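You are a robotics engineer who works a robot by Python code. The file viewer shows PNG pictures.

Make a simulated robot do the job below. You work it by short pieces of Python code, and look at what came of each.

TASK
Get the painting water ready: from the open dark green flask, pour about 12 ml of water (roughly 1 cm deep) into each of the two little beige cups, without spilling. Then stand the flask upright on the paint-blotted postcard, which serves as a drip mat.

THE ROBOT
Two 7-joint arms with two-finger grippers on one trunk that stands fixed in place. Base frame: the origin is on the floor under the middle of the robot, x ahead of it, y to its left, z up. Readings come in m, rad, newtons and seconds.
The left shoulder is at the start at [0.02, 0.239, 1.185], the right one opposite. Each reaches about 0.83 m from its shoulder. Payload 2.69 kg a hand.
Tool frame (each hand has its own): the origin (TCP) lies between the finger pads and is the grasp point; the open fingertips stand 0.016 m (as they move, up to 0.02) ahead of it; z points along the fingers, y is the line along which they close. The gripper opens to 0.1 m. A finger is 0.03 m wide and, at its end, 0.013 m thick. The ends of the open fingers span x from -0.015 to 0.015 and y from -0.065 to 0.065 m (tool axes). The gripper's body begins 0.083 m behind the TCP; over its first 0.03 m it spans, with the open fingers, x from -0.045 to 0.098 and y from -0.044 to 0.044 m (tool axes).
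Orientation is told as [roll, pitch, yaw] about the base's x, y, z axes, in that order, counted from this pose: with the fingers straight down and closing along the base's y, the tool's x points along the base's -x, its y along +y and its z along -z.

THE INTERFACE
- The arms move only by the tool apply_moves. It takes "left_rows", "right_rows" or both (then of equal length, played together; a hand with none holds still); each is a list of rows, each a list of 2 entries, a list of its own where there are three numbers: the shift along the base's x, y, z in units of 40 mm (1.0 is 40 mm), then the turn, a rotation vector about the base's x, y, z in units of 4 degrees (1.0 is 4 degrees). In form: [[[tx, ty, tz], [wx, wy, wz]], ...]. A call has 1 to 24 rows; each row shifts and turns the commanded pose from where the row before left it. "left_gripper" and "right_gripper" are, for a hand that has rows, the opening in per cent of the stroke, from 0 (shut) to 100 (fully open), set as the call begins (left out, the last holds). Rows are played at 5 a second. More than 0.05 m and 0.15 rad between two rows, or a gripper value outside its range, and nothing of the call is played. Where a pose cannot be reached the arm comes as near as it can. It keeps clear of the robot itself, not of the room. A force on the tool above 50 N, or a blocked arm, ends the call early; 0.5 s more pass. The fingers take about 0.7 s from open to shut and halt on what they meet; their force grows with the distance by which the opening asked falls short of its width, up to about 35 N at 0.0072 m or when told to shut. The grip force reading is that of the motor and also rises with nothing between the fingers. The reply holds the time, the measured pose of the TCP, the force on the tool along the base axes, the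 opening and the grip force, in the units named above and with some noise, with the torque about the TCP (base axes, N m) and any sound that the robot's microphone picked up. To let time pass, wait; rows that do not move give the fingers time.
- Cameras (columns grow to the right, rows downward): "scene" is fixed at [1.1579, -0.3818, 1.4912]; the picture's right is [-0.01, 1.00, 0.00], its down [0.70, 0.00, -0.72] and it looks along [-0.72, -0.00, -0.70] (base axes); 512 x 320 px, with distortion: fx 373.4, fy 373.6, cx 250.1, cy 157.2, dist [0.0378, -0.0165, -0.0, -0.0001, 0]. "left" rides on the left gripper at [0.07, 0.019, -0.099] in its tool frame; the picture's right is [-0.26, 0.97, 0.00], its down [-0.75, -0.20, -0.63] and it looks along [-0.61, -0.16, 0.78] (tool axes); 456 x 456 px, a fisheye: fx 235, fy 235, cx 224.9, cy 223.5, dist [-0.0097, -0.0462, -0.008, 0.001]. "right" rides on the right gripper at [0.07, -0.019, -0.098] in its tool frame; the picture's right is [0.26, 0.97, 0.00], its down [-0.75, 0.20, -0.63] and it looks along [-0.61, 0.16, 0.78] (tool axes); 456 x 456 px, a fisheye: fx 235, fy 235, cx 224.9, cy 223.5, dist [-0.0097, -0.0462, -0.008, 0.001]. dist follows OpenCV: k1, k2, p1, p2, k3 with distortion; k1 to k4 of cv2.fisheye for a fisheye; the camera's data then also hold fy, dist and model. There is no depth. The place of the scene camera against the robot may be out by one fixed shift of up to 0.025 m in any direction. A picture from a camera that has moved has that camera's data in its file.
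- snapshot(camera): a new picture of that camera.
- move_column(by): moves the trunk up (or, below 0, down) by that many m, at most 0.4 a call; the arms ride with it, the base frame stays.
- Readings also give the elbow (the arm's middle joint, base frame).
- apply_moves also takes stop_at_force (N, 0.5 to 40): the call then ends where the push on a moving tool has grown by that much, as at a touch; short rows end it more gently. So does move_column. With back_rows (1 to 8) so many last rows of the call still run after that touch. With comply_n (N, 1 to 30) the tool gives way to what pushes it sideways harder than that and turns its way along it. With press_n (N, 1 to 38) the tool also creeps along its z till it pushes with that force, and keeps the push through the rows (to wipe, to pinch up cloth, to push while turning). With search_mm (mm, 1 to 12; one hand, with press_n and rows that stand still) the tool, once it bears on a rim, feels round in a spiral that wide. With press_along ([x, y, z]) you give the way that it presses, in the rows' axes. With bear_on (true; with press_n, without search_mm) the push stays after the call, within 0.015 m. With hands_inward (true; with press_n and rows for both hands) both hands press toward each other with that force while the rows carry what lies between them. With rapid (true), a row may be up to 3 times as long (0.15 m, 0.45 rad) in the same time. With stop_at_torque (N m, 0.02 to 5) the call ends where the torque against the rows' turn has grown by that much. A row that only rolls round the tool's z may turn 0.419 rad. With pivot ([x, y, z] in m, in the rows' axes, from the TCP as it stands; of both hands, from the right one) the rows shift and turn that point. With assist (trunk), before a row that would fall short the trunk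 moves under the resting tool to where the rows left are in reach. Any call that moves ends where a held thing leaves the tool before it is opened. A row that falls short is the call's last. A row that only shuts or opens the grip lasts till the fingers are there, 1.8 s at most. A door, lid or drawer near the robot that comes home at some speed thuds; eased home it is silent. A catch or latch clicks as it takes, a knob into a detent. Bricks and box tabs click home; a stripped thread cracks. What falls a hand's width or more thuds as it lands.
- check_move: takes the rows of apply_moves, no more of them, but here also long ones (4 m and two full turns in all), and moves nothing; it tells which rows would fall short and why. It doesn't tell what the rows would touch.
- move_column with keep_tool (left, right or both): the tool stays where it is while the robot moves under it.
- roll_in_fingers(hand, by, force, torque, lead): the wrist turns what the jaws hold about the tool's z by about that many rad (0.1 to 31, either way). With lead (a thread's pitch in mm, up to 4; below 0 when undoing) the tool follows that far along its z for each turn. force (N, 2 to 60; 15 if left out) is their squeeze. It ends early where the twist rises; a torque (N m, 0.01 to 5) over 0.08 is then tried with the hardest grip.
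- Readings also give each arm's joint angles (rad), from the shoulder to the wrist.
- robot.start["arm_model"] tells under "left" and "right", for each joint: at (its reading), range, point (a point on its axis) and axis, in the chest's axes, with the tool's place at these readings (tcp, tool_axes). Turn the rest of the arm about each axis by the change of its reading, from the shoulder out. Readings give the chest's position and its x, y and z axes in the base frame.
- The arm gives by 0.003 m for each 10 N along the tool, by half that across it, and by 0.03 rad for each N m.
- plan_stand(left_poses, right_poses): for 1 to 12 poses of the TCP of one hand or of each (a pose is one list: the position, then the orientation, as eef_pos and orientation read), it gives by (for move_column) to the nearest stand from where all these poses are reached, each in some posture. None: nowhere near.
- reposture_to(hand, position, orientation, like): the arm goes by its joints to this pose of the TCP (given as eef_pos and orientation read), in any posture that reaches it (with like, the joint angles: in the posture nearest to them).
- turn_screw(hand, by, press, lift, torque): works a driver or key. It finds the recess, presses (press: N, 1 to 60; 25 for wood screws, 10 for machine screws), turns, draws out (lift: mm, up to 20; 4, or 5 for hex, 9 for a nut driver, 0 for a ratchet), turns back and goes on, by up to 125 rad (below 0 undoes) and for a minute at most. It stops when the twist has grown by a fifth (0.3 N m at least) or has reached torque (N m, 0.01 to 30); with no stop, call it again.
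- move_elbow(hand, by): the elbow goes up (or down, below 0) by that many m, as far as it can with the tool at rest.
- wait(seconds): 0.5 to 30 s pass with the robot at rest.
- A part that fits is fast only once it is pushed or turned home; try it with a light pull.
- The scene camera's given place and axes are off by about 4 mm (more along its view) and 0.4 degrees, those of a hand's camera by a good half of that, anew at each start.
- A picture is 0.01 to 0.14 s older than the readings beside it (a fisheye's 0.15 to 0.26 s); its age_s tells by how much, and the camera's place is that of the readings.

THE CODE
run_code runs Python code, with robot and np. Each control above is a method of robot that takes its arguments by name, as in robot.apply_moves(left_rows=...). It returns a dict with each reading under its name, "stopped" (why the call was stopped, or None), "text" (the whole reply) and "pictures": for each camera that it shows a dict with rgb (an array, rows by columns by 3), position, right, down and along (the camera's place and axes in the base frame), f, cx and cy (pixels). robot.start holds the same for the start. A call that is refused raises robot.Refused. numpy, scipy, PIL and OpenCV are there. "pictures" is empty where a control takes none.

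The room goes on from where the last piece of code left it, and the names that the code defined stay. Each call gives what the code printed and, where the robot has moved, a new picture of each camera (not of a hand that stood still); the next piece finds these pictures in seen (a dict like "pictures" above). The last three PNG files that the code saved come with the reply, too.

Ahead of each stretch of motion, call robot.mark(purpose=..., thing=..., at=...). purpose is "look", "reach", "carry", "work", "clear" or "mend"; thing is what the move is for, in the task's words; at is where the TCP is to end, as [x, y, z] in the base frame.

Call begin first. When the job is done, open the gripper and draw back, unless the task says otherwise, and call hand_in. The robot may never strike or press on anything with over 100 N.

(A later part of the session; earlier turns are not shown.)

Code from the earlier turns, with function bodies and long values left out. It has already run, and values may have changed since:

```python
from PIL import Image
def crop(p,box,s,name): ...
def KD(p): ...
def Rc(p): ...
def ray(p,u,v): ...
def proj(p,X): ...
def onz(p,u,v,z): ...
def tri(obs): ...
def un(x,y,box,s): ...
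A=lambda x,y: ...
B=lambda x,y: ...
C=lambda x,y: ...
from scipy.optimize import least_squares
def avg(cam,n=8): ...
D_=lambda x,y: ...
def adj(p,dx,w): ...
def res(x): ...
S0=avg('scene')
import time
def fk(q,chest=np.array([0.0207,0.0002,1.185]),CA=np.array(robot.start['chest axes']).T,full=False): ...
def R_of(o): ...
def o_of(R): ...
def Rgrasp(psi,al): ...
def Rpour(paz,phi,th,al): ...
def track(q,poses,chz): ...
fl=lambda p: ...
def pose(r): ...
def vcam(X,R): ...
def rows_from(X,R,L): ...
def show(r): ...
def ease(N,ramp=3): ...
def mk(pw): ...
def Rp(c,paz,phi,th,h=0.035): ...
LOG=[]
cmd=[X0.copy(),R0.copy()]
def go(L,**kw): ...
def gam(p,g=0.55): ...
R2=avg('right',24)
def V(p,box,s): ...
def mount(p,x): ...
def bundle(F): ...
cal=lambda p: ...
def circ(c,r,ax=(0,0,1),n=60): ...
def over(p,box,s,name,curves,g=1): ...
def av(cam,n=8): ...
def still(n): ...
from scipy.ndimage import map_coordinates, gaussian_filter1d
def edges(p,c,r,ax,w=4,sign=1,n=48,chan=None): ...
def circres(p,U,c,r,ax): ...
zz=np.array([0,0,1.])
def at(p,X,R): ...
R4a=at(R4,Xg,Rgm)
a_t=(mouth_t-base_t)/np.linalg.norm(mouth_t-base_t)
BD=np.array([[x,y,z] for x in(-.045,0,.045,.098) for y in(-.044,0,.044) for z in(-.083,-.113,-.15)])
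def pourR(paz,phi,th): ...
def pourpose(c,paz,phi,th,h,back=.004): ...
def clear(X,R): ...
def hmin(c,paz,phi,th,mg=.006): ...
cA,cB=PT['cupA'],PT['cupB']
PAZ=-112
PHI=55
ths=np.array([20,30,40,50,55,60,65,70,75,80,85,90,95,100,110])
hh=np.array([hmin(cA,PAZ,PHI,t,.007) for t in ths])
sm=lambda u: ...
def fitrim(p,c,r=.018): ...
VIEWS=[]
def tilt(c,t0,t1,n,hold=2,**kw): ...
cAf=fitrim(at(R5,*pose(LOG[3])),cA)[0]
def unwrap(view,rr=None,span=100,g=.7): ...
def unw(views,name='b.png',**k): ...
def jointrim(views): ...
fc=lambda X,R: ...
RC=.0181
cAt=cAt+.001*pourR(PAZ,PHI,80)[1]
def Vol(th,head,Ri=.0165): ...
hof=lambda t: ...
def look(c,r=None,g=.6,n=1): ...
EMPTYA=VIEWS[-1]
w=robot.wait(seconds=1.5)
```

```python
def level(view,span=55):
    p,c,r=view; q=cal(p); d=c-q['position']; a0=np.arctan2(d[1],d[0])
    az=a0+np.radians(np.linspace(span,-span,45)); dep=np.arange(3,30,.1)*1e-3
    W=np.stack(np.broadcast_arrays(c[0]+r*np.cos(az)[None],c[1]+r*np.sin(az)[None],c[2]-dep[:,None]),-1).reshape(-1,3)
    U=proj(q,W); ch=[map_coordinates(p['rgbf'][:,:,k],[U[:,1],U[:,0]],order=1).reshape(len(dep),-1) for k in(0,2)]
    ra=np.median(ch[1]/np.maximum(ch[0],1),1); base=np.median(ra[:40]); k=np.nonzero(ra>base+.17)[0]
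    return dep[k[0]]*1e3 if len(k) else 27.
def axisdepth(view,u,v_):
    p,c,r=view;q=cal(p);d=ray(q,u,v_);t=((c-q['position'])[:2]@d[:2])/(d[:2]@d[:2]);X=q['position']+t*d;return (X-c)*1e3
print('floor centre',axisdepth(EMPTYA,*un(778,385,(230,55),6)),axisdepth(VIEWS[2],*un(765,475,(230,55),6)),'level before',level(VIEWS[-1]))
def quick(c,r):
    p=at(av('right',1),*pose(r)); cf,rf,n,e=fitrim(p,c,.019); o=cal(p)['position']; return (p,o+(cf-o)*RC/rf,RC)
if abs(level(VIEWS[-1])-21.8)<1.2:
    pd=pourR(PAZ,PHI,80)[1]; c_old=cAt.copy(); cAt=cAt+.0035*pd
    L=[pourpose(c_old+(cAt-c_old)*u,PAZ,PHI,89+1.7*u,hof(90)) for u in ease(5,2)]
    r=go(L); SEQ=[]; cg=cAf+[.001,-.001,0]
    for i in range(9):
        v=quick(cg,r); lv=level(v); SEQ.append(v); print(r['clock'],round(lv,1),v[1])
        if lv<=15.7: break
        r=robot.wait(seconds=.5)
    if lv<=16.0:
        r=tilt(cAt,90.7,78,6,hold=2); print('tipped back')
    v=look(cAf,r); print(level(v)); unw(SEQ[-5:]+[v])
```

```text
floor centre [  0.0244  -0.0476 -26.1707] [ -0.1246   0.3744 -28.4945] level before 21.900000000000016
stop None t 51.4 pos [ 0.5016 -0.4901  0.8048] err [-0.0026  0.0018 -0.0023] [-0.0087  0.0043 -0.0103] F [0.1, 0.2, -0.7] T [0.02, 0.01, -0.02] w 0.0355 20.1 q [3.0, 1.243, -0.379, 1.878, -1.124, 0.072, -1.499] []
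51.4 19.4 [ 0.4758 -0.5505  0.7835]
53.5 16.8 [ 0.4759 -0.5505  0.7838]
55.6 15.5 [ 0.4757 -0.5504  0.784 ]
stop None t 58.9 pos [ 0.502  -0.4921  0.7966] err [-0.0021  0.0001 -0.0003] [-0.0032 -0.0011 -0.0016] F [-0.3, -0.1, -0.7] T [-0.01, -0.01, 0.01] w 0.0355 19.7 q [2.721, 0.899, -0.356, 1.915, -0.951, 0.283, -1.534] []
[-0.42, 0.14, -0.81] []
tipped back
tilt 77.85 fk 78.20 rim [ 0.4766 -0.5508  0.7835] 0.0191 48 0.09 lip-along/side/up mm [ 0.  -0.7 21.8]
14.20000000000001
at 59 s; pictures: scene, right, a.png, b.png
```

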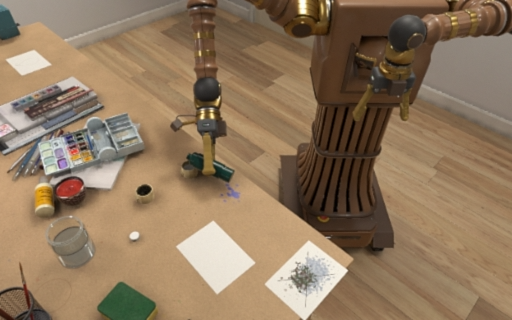

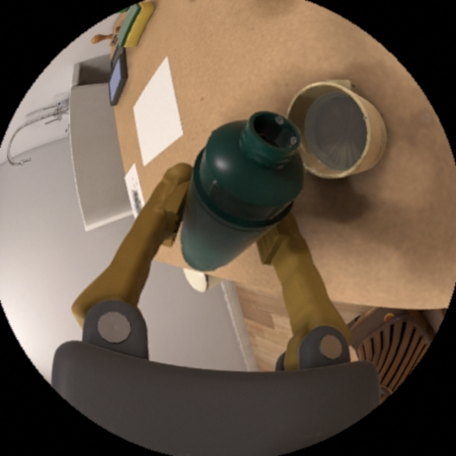

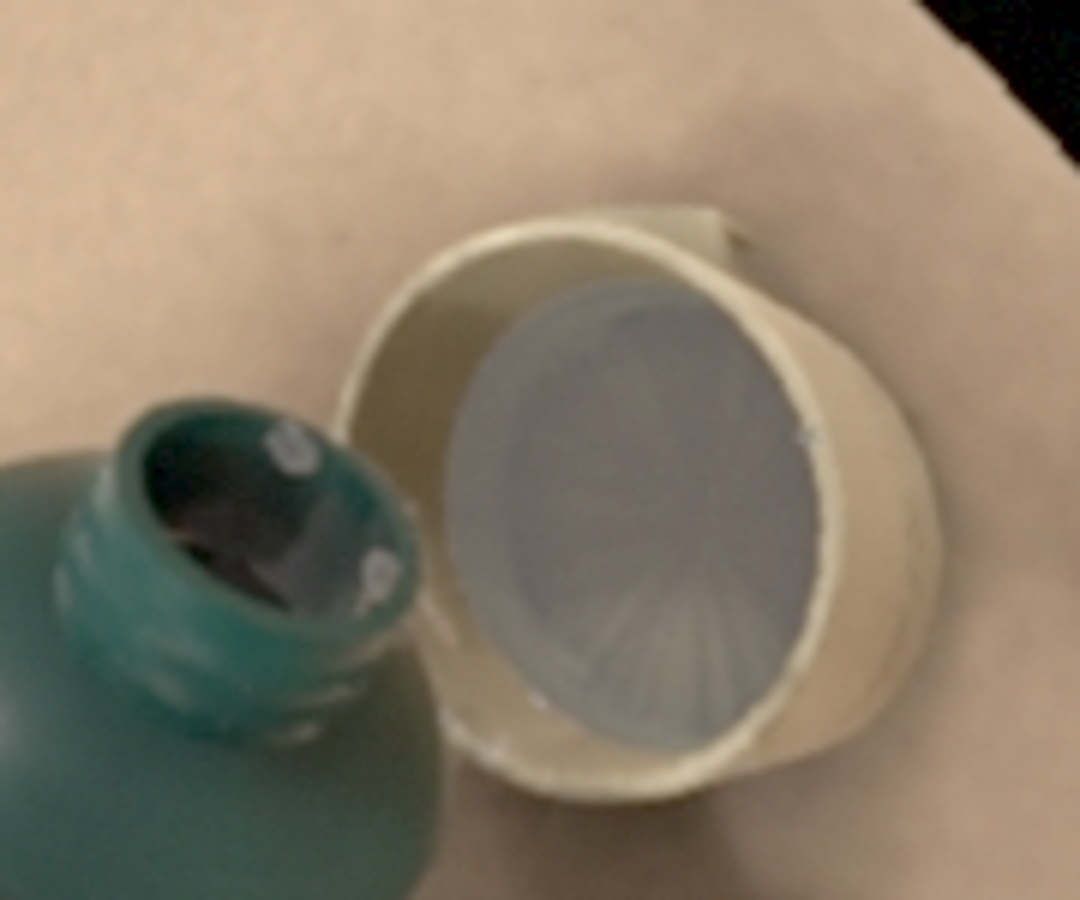

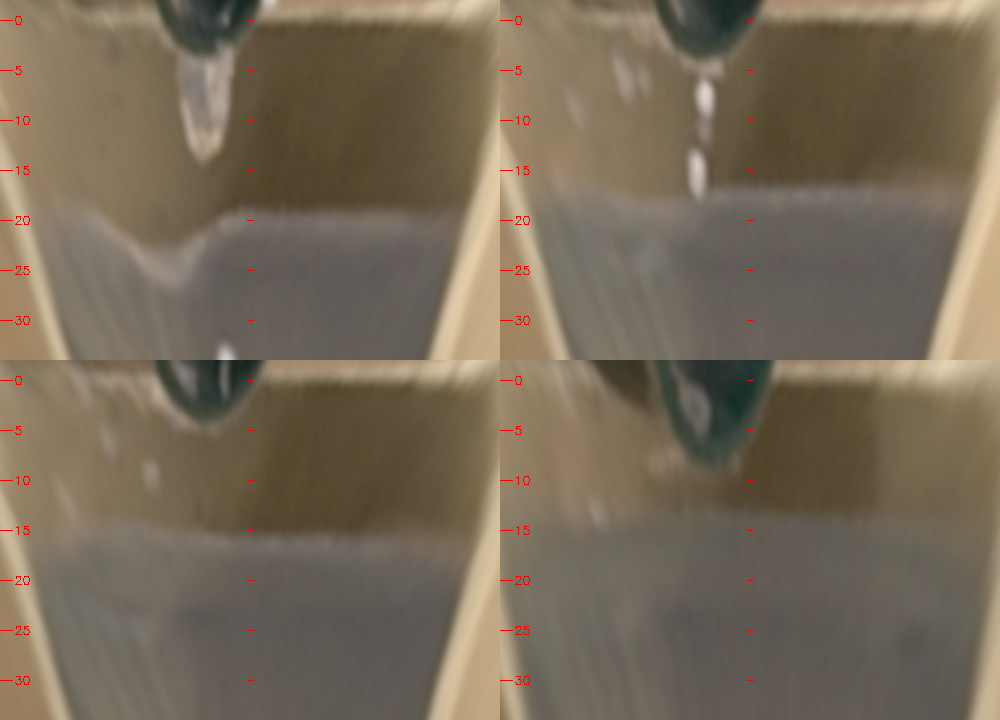

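```python
v=look(cAf,LOG[-1],n=6); print(level(v)); FULLA=v
crop(gam(v[0],.6),(215,90,345,240),7,'a.png')
Sx=av('scene',6); Lx=av('left',4)
crop(gam(Sx,.8),(165,135,245,200),10,'c.png')
crop(gam(Lx,.8),(5,215,85,285),10,'d.png')
im=Image.new('RGB',(1600,700)); im.paste(Image.open('c.png'),(0,0)); im.paste(Image.open('d.png'),(800,0))
ims=[Image.fromarray(gam(s_[0],.6)['rgb']).crop((265,95,365,205)).resize((500,550),Image.BICUBIC) for s_ in SEQ]
Image.fromarray(np.hstack(ims)).save('b.png'); im.save('c.png'); Image.open('a.png').save('a.png')
import os; os.remove('d.png')
print(robot.wait.__doc__)
qn=np.array(LOG[-1]['right_joint angles']); off=cmd[0]-fk(qn,np.array([.0207,.0002,.985]))[0]; print(off)
for paz in(-112,-100,-90,-125):
    L=[pourpose(cAt+(cB-cAt)*u,PAZ+(paz-PAZ)*u,PHI,74,.045) for u in(0,.25,.5,.75,1)]+[pourpose(cB,paz,PHI,t,hof(t)) for t in(80,88,92,96)]
    o=track(qn,[(x-off,R) for x,R in L],[.985]*20); print(paz,o[4][0],o[-1][0],robot.check_move(right_rows=rows_from(cmd[0],cmd[1],L))['text'],clear(*L[-1]),clear(*L[5]))
    X,R=L[-1]; W=BD@R.T+X; print('  lowest body',W[np.argsort(W[:,2])[:3]].ravel())
```

```text
tilt 77.85 fk 78.20 rim [ 0.4766 -0.5506  0.7832] 0.0191 48 0.08 lip-along/side/up mm [ 0.2 -0.7 22.1]
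14.10000000000001
None
[ 0.0161 -0.0009 -0.009 ]
-112 [ 2.2692  1.1964  0.4226  1.3037 -0.8256 -0.3062 -1.9859] [ 1.8593  1.3291  0.9358  1.1807 -0.2743 -0.447  -2.4205] every row is in reach [0.0279 0.0436 0.0133] [0.0122 0.0361 0.0108]
  lowest body [ 0.5    -0.6849  0.7798  0.4741 -0.6913  0.7934  0.4977 -0.6354  0.7987]
-100 [ 2.1778  1.2644  0.5778  1.2188 -0.5374 -0.5102 -2.4746] [ 1.8602  1.2757  0.8579  1.0136 -0.0451 -0.7471 -2.6933] every row is in reach [0.0279 0.0423 0.0133] [0.0122 0.0342 0.0108]
  lowest body [ 0.5086 -0.697   0.7798  0.4846 -0.7088  0.7934  0.496  -0.6492  0.7987]
-90 [ 2.1193  1.2549  0.6118  1.1072 -0.333  -0.7057 -2.7782] [ 1.8027  1.1913  0.8047  0.8086  0.0924 -1.0333 -2.8399] every row is in reach [0.0279 0.0433 0.0133] [0.0122 0.038  0.0108]
  lowest body [ 0.5176 -0.7056  0.7798  0.496  -0.7213  0.7934  0.4969 -0.6607  0.7987]
-125 [ 2.3418  0.916   0.0409  1.3398 -0.8768 -0.0505 -1.468 ] [ 1.9869  1.3037  0.7784  1.2945 -0.7333 -0.1653 -1.8185] every row is in reach [0.0279 0.0432 0.0133] [0.0122 0.0394 0.0108]
  lowest body [ 0.4938 -0.67    0.7798  0.4671 -0.6705  0.7934  0.5026 -0.6213  0.7987]
at 59 s; pictures: scene, b.png, c.png, a.png
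```

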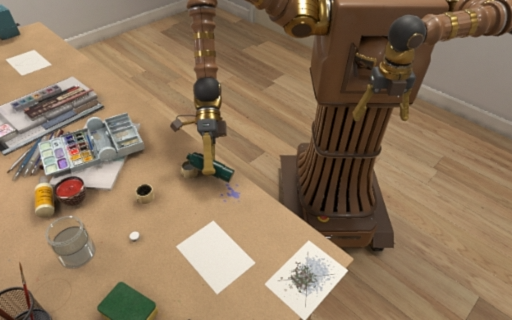

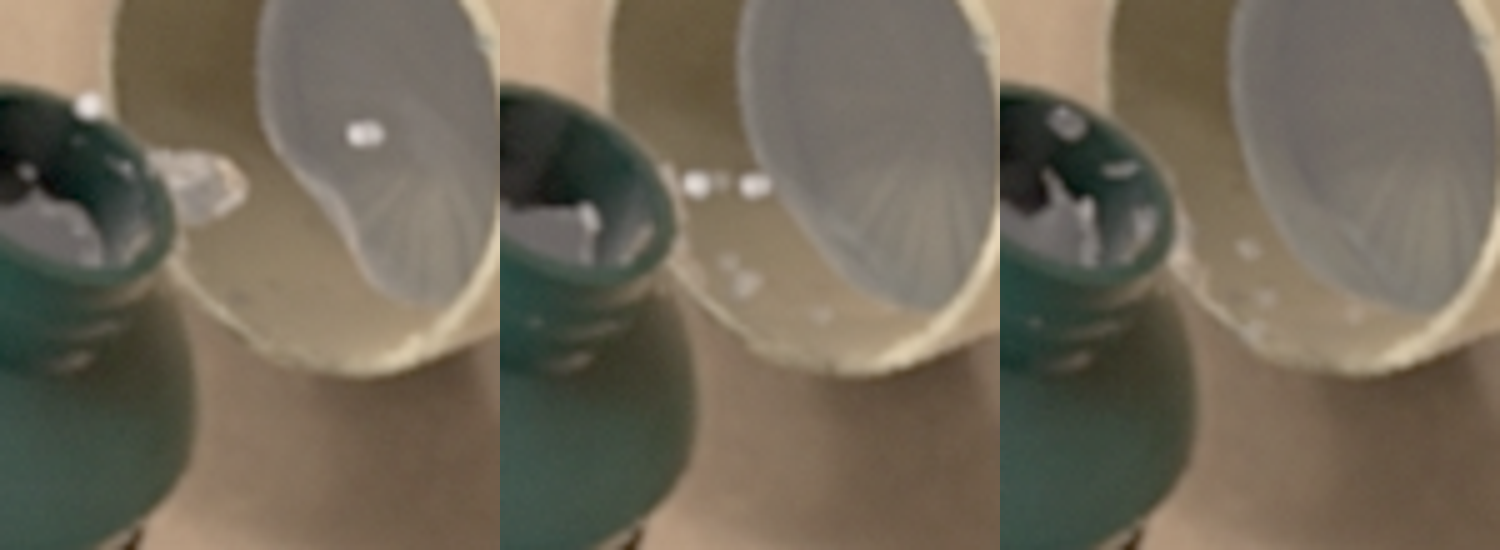

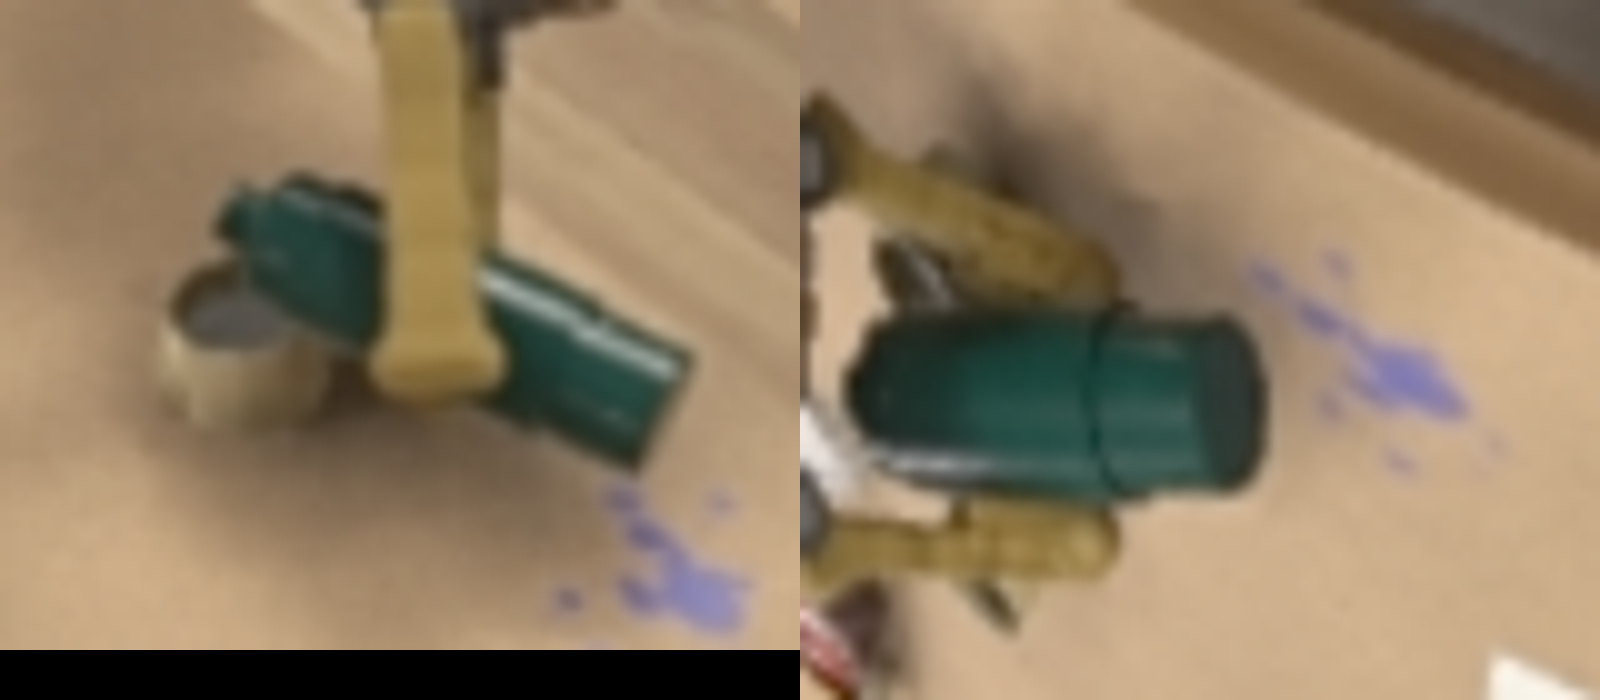

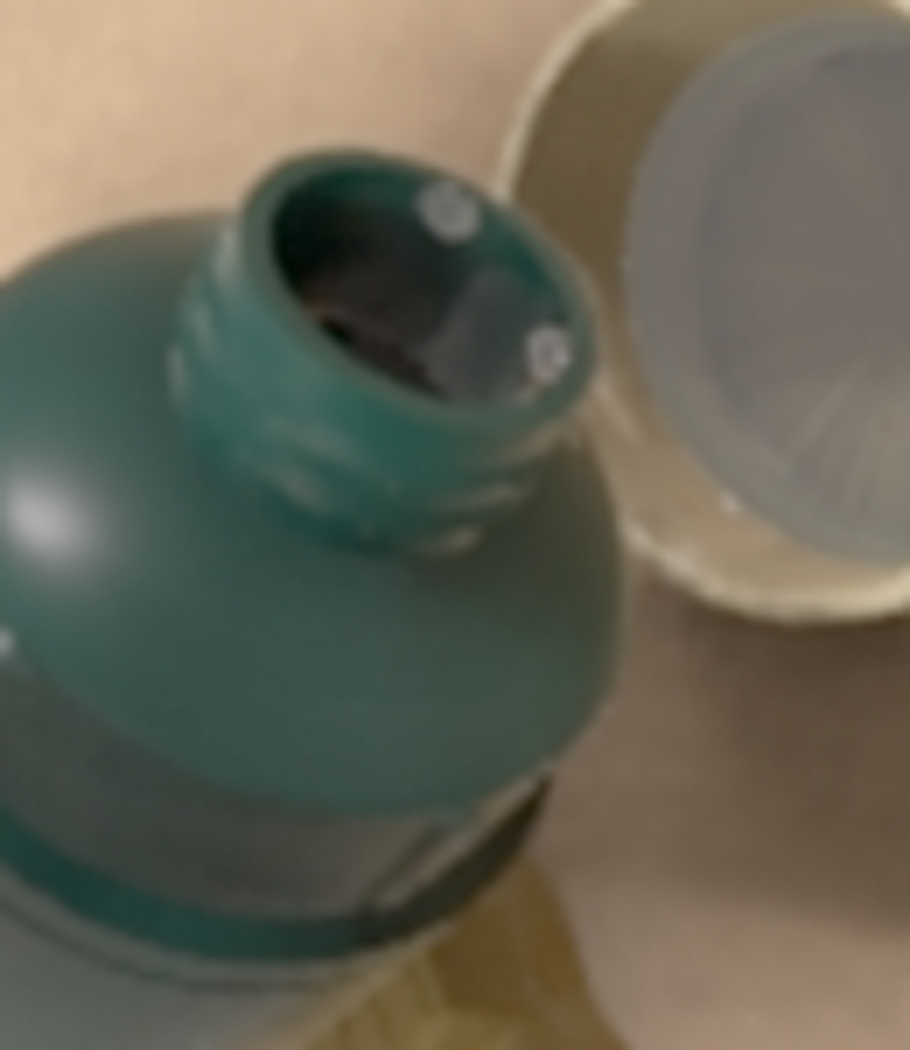

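```python
PAZB=-102; pdB=pourR(PAZB,PHI,80)[1]
cBf=cB+(np.array([.4763,-.5503,cA[2]])-cA)
cBt=cBf+np.array([.0014,-.0008,0])+.008*pdB
N=18;L=[]
for k in range(1,N+1):
    u=k/N; w_=sm((u-.12)/.7); th=78-7*sm(u/.3)+13*sm((u-.6)/.4)
    h=hof(78)+(.062-hof(78))*sm(u/.3)+(hof(84)+.002-.062)*sm((u-.58)/.42)
    L.append(pourpose(cAt+(cBt-cAt)*w_,PAZ+(PAZB-PAZ)*w_,PHI,th,h))
cl=np.array([clear(*l) for l in L]); print(cl.T)
t=robot.check_move(right_rows=rows_from(cmd[0],cmd[1],L+[pourpose(cBt,PAZB,PHI,t,hof(t)) for t in(90,95,100)]))['text'];print(t)
if cl.min()>.009 and 'every' in t:
    robot.mark(purpose='carry',thing='dark green flask, to the second little beige cup',at=fl(L[-1][0]))
    r=go(L+[L[-1]]); PAZ=PAZB; v=look(cBf,n=8); EMPTYB=v
    Sx=av('scene',8); Lx=av('left',8)
    im=Image.new('RGB',(1700,800)); im.paste(Image.fromarray(Sx['rgb']).crop((125,145,215,225)).resize((900,800),Image.BICUBIC),(0,0)); im.paste(Image.fromarray(Lx['rgb']).crop((0,215,80,295)).resize((800,800),Image.BICUBIC),(900,0)); im.save('c.png')
```

```text
[[0.0141 0.0202 0.0277 0.0346 0.0388 0.0392 0.0392 0.0392 0.0392 0.0391 0.0386 0.0361 0.0325 0.0284 0.0243 0.0208 0.0184 0.0175]
 [0.0118 0.0186 0.0243 0.0238 0.0235 0.0222 0.0223 0.0255 0.0292 0.0352 0.0432 0.0506 0.0516 0.0506 0.0476 0.0444 0.0423 0.0414]
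 [0.1065 0.1084 0.1098 0.1078 0.1019 0.0921 0.0808 0.0696 0.0597 0.0512 0.0441 0.0346 0.0282 0.0241 0.0199 0.0149 0.0113 0.0099]]
every row is in reach
stop None t 64.2 pos [ 0.578  -0.5911  0.8019] err [-0.      0.0012 -0.0003] [-0.0004 -0.0005  0.0057] F [-0.5, 0.9, -1.0] T [0.01, 0.0, 0.02] w 0.0355 20.2 q [1.881, 1.299, 0.895, 1.096, -0.342, -0.597, -2.595] []
tilt 83.98 fk 84.31 rim [ 0.5648 -0.6461  0.7742] 0.0172 51 0.31 lip-along/side/up mm [ 8.  -0.3 29.5]
at 65 s; pictures: scene, right, a.png, b.png, c.png
```

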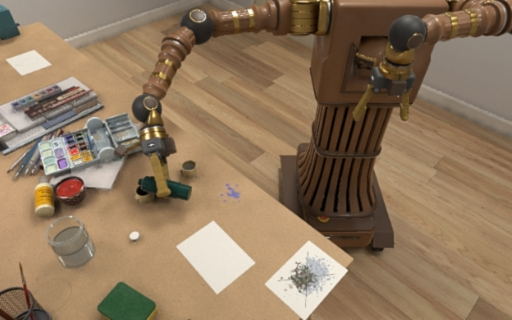

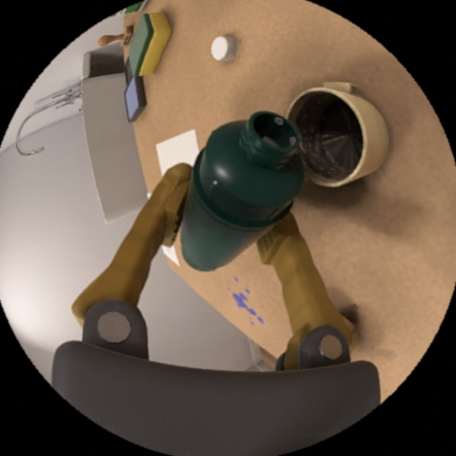

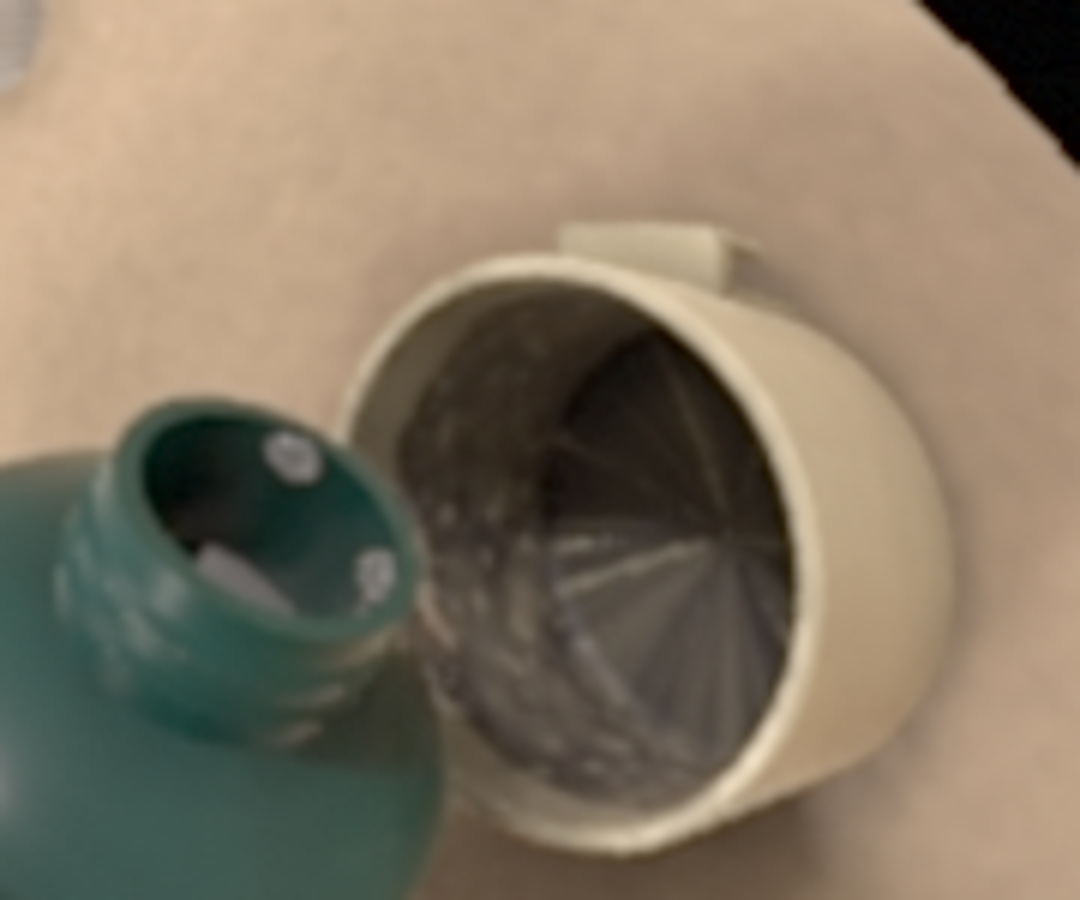

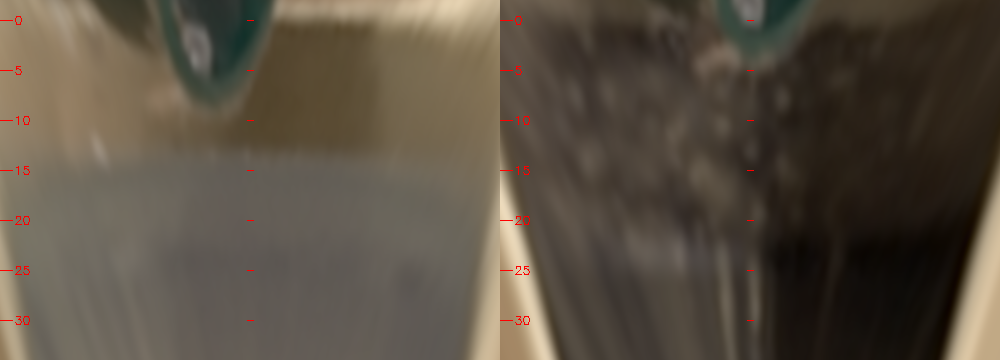

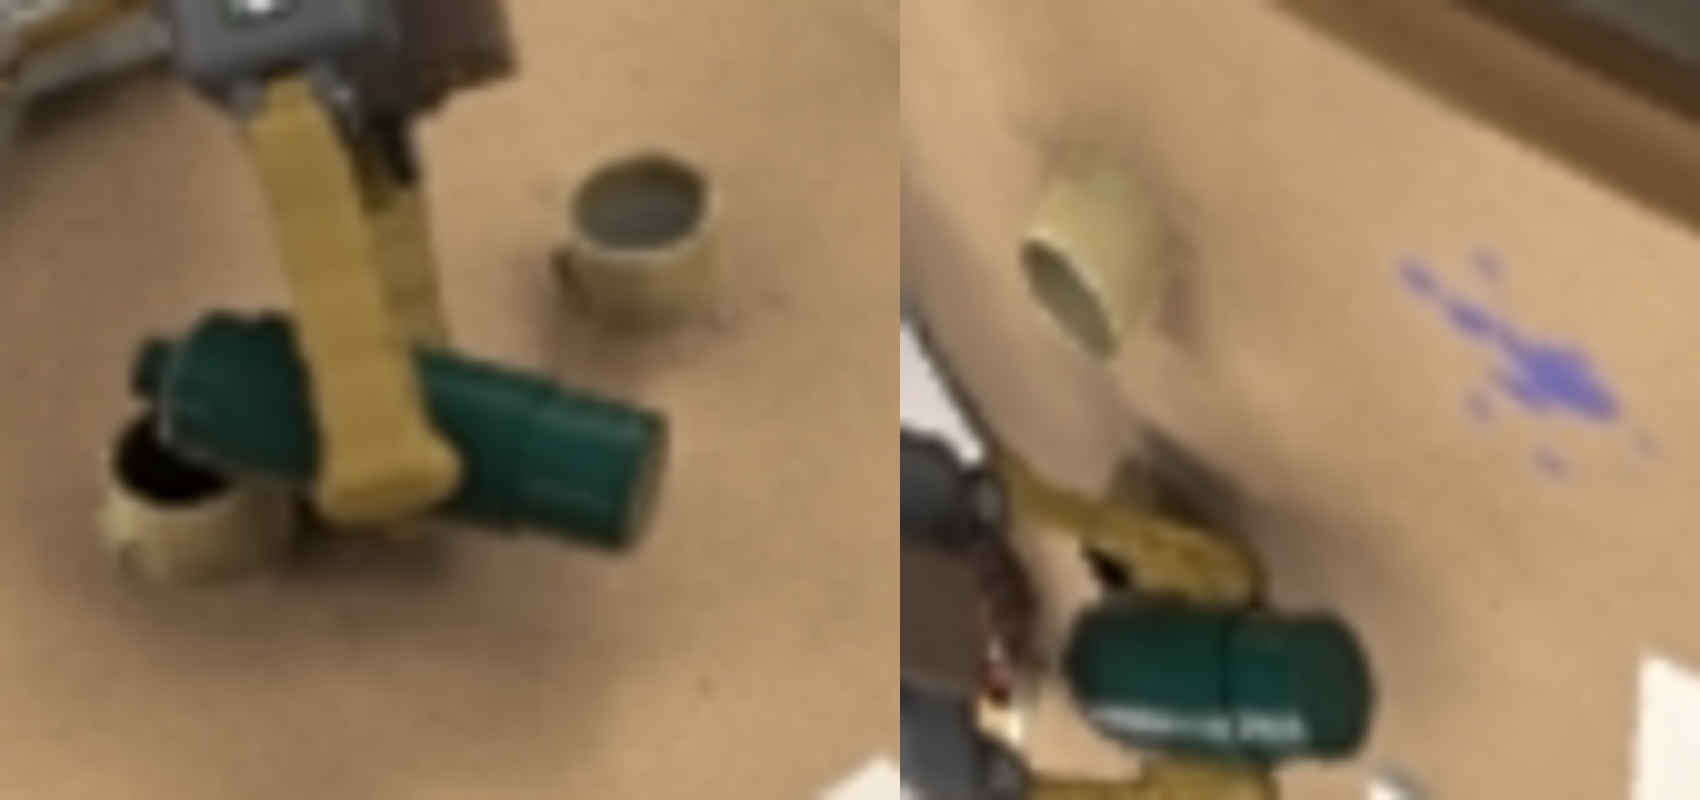

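```python
p=EMPTYB[0]
U=np.array([un(x,y,(230,45),6) for x,y in[(358,410),(400,345),(460,293),(530,275),(600,288),(670,330),(730,400),(775,490),(797,580),(795,660),(765,740),(710,808),(640,838),(570,838),(510,815)]])
def rays(q,U):
    D=np.array(q['dist']); x=(U[:,0]-q['cx'])/q['f']; y=(U[:,1]-q['cy'])/q['fy']; td=np.hypot(x,y); t=td.copy()
    for _ in range(8): t-=(t*(1+D[0]*t**2+D[1]*t**4+D[2]*t**6+D[3]*t**8)-td)/(1+3*D[0]*t**2+5*D[1]*t**4+7*D[2]*t**6+9*D[3]*t**8)
    return np.c_[np.sin(t)*x/td,np.sin(t)*y/td,np.cos(t)]@Rc(q).T
def fitU(p,U,c,r):
    q=cal(p); D=rays(q,U); X=(q['position']+D*((c[2]-q['position'][2])/D[:,2])[:,None])[:,:2]
    s=least_squares(lambda x:(np.linalg.norm(X-x[:2],axis=1)-x[2])*3e3,[c[0],c[1],r],loss='cauchy'); return np.array([*s.x[:2],c[2]]),s.x[2]
cm,rm=fitU(p,U,cBf,.018); print(cm,rm)
def rimB(p,c,r):
    # coarse: bright ring match, then the inner edge
    q=cal(p); g=p['rgbf'].mean(2); ring=circ([0,0,0],1.,zz,48); best=None
    dd=np.arange(-.004,.0041,.0005); C=np.array([[c[0]+i,c[1]+j,c[2],r+k] for i in dd for j in dd for k in np.arange(-.0009,.0016,.0003)])
    def val(o):
        U=proj(q,(C[:,None,:3]+(C[:,3,None,None]+o)*ring[None]).reshape(-1,3)); return map_coordinates(g,[U[:,1],U[:,0]],order=1).reshape(len(C),-1)
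    a,b,d=val(-.0006),val(.0006),val(.0019); sc=np.clip(np.minimum(b-a,b-d),-5,25).mean(1); k=np.argmax(sc); c,r=C[k,:3],C[k,3]
    e,st=edges(p,c,r,zz,1.5,n=48); c,r=fitU(p,e[st>5],c,r); return c,r
t0=time.time(); c_,r_=rimB(p,cm+[.002,-.001,0],rm); print(c_,r_,time.time()-t0)
print('A same method',rimB(EMPTYA[0],cAf,.019),rimB(FULLA[0],cAf,.019))
print('far views',rimB(R2,cA,.018),rimB(R2,cB,.018),rimB(R4a,cB,.018))
o=cal(p)['position']; RB=.0178; EMPTYB=(p,o+(c_-o)*RB/r_,RB); print(EMPTYB[1],axisdepth(EMPTYB,*un(728,540,(230,45),6)))
X,R=pose(LOG[-1]); lip=X+R@pourR(PAZ,PHI,80)[2]-EMPTYB[1]; print(lip@pdB,lip@np.cross(zz,pdB),lip[2])
unw([EMPTYA,EMPTYB],g=.55)
cb=EMPTYB[1]
over(p,(260,65,410,205),7,'a.png',[circ(cb,RB),circ(cb-zz*.026,RB),circ(cb-zz*.0145,RB),[cb+lip-zz*k*.002 for k in range(24)]],.55)
d=np.clip(128+4*(Sx['rgbf']*S0['rgbf'][200:215,200:220].mean()/Sx['rgbf'][200:215,200:220].mean()-S0['rgbf']),0,255).astype(np.uint8)
Image.fromarray(np.hstack([Image.fromarray(i).crop((172,152,217,192)).resize((540,480),Image.BICUBIC) for i in(S0['rgb'],Sx['rgb'],d)])).save('c.png')
```

```text
[ 0.5645 -0.6458  0.7786] 0.019620272081024095
[ 0.5649 -0.6465  0.7786] 0.019456852458543887 0.21847152709960938
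A same method (array([ 0.4782, -0.5493,  0.7788]), np.float64(0.019340511176021292)) (array([ 0.4788, -0.5497,  0.7788]), np.float64(0.019108670996442603))
far views (array([ 0.4763, -0.5504,  0.7788]), np.float64(0.01852000756034307)) (array([ 0.5623, -0.6509,  0.7786]), np.float64(0.018204440039692467)) (array([ 0.5612, -0.6494,  0.7786]), np.float64(0.0186309605574364))
[ 0.5615 -0.6497  0.7856] [ -0.2045   0.212  -26.4162]
0.0037990893796353876 0.002199391666305571 0.018097848699185626
at 65 s; pictures: b.png, a.png, c.png
```

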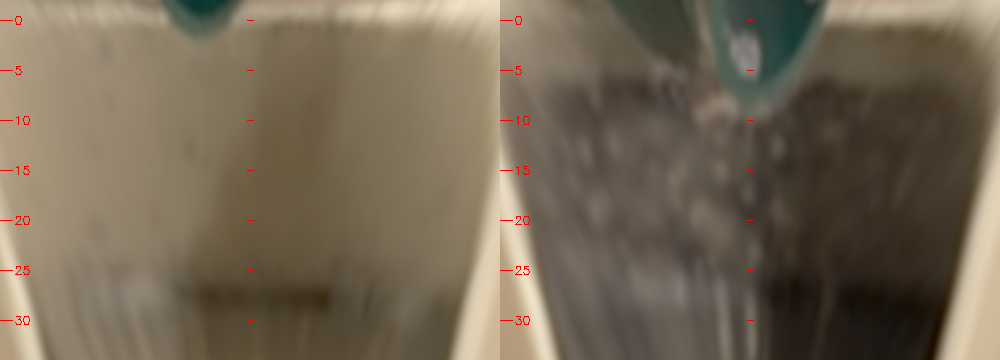

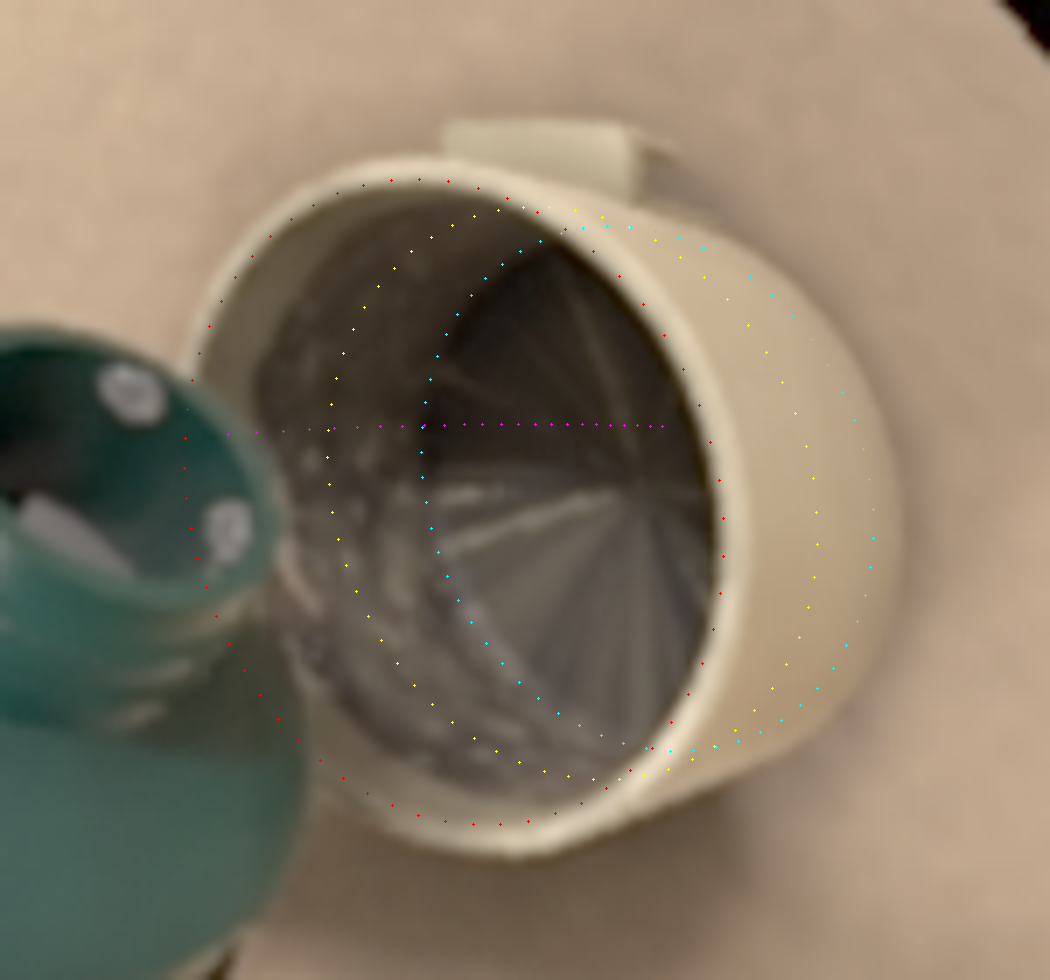

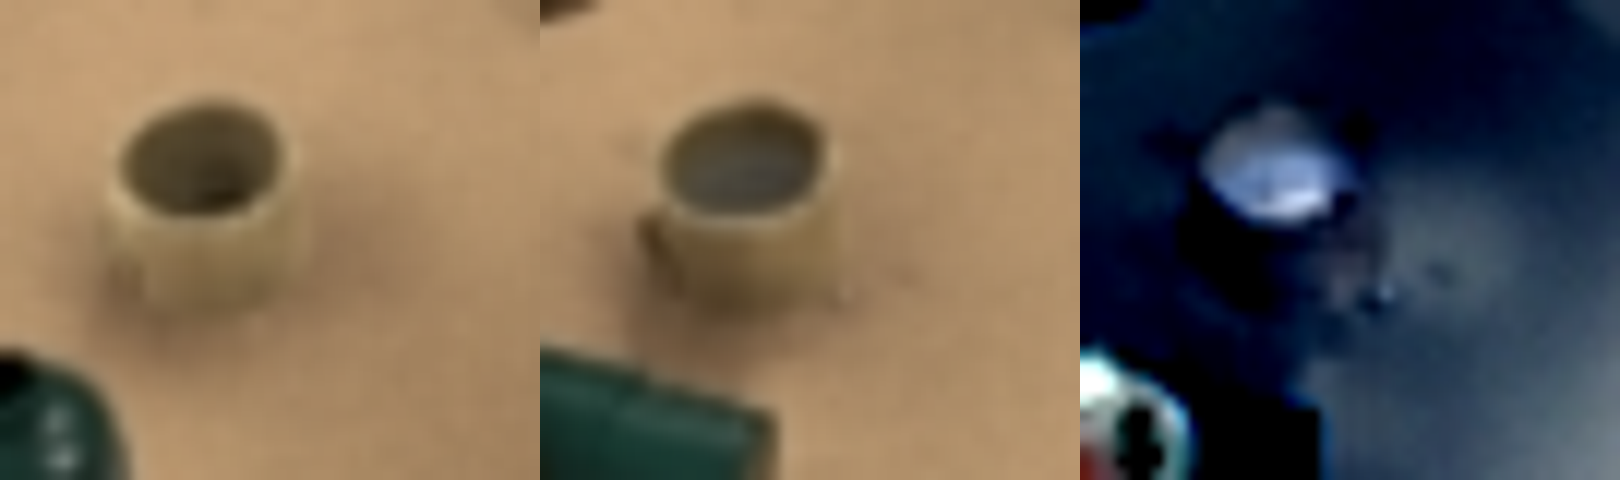

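```python
RB=.018; nB=np.cross(zz,pdB)
cB0=cBt.copy(); cB1=cBt-.002*nB-.0015*pdB; cB2=cBt-.002*nB+.0005*pdB
HB=.0225
L=[pourpose(cB0+(cB1-cB0)*u,PAZ,PHI,84+7*u,hof(84)+.002+(HB-hof(84)-.002)*u) for u in ease(7,3)]
L+=[pourpose(cB1+(cB2-cB1)*sm((u-.6)/.4),PAZ,PHI,91+2.4*u,HB) for u in np.arange(1,18)/17]
def viewB(r,c,r0=.0195,n=1):
    p=at(av('right',n),*pose(r)); c_,r_=rimB(p,c,r0); o=cal(p)['position']; return (p,o+(c_-o)*RB/r_,RB),c_,r_
robot.mark(purpose='work',thing='pour water from the flask into the second little beige cup',at=fl(L[-1][0]))
r=go(L)
v,cg,rg=viewB(r,c_+[.0005,0,0]); print(v[1],cg,rg,np.degrees(np.arccos((pose(r)[1]@a_t)[2])))
crop(gam(v[0],.6),(230,45,410,195),6,'a.png'); unw([EMPTYB,v],g=.55); VB=[v]
```

```text
stop None t 69.5 pos [ 0.5756 -0.5908  0.8102] err [-0.0002  0.0022  0.0003] [-0.0004  0.0037  0.0021] F [0.7, 0.6, -0.9] T [-0.03, 0.01, 0.0] w 0.0355 20.1 q [1.791, 1.3, 0.984, 1.03, -0.169, -0.696, -2.642] []
[ 0.561  -0.6505  0.7843] [ 0.5644 -0.647   0.7786] 0.019515914314484684 93.33281566500516
at 70 s; pictures: scene, right, a.png, b.png
```

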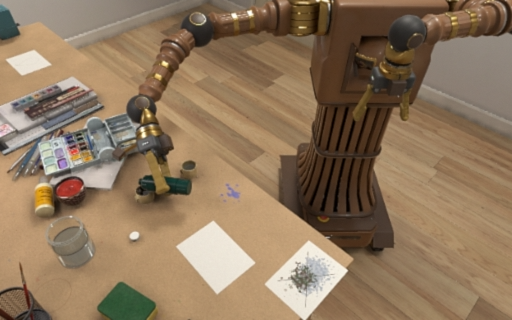

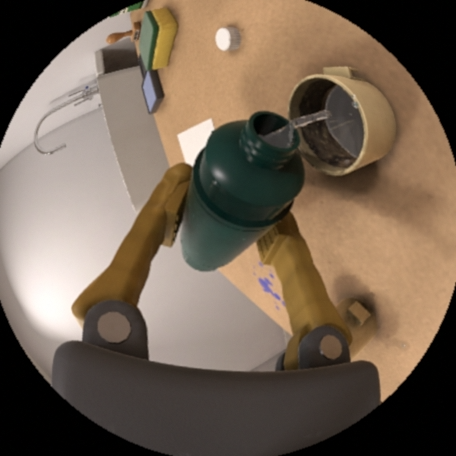

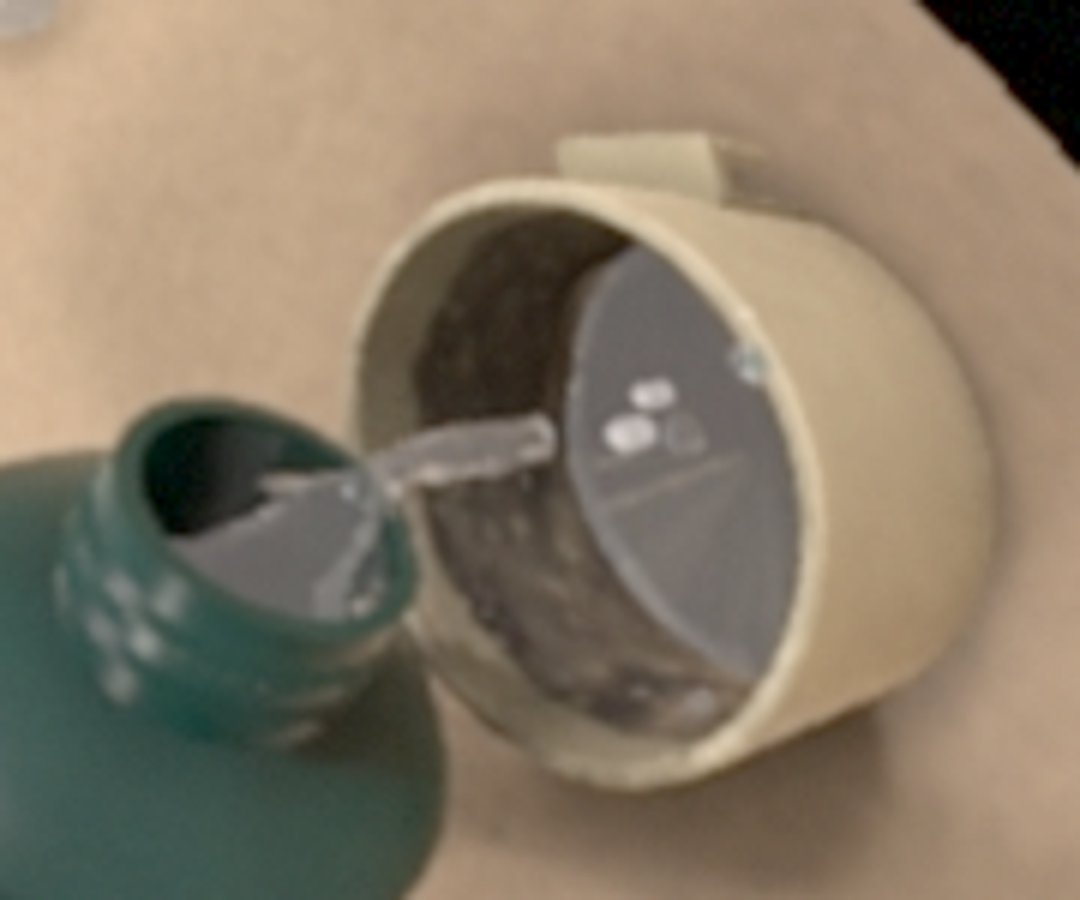

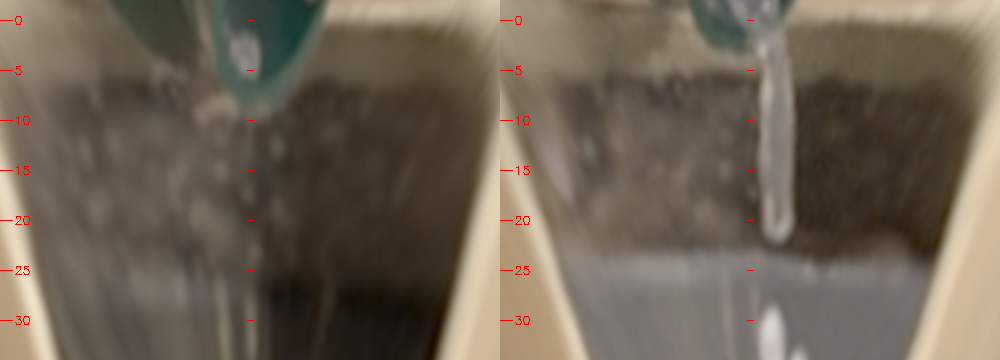

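```python
def levelB(view):
    p,c,r=view; q=cal(p); d=c-q['position']; a0=np.arctan2(d[1],d[0])
    az=a0+np.radians(np.linspace(45,-55,41)); dep=np.arange(8,30,.1)*1e-3
    W=np.stack(np.broadcast_arrays(c[0]+r*np.cos(az)[None],c[1]+r*np.sin(az)[None],c[2]-dep[:,None]),-1).reshape(-1,3)
    U=proj(q,W); b=np.median(map_coordinates(p['rgbf'][:,:,2],[U[:,1],U[:,0]],order=1).reshape(len(dep),-1),1)
    lo_,hi_=np.median(b[:20]),np.median(b[-25:]); k=np.nonzero(b>lo_+.55*(hi_-lo_))[0]
    return dep[k[0]]*1e3
chk=levelB(VB[0]); print('check',chk)
th=93.4; r=LOG[-1]; Xr,Rr=pose(r); prev=None
for i in range(10):
    p=at(av('right',1),Xr,Rr); e,st=edges(p,cg,rg,zz,2,n=36); cg,rg=fitU(p,e[st>5],cg,rg); o=cal(p)['position']; v=(p,o+(cg-o)*RB/rg,RB)
    lv=levelB(v); VB.append(v); print(round(th,2),round(lv,1),round(rg,4))
    if lv<=16.4: break
    if lv>17.6:
        L=[pourpose(cB2,PAZ,PHI,th+.1*k,HB) for k in(1,2,3)]; th+=.3; r=go(L)
    else: time.sleep(.3)
L=[pourpose(cB2,PAZ,PHI,th+(80-th)*u,HB+(hof(80)+.002-HB)*u) for u in(.2,.45,.7,.9,1)]
r=go(L+[L[-1]]*3)
v,cg2,rg2=viewB(r,cg,n=4); print('final',levelB(v),v[1],rg2)
crop(gam(v[0],.6),(230,55,410,205),6,'a.png'); unw(VB[-5:]+[v],g=.55)
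```

```text
check 23.199999999999946
93.4 18.2 0.0195
stop None t 73.9 pos [ 0.5747 -0.5922  0.811 ] err [-0.0011  0.0008  0.0008] [-0.0051  0.003   0.0045] F [-0.7, 0.0, 0.4] T [-0.01, 0.0, 0.02] w 0.0355 20.4 q [1.794, 1.302, 0.983, 1.031, -0.173, -0.696, -2.639] []
93.7 18.3 0.0194
stop None t 75.0 pos [ 0.5742 -0.5922  0.8108] err [-0.0016  0.0008  0.0002] [-0.0023 -0.0039  0.0053] F [-0.2, -0.4, 0.2] T [-0.02, 0.0, 0.0] w 0.0355 19.7 q [1.78, 1.304, 0.997, 1.03, -0.152, -0.702, -2.656] []
94.0 18.4 0.0194
stop None t 76.4 pos [ 0.5738 -0.5913  0.8121] err [-0.002   0.0018  0.0012] [ 0.0051 -0.0039  0.0039] F [0.2, 0.5, -1.2] T [-0.01, 0.02, 0.0] w 0.0355 20.3 q [1.778, 1.306, 0.998, 1.026, -0.145, -0.709, -2.655] []
94.3 16.3 0.0193
stop None t 78.5 pos [ 0.5758 -0.5917  0.7971] err [-0.0001  0.001  -0.0022] [0.0023 0.0022 0.0059] F [-0.4, 0.4, -1.1] T [0.03, 0.01, 0.0] w 0.0355 19.7 q [1.944, 1.299, 0.831, 1.14, -0.44, -0.55, -2.545] []
final 14.699999999999976 [ 0.5606 -0.6508  0.783 ] 0.01897778988130878
at 79 s; pictures: scene, right, a.png, b.png
```

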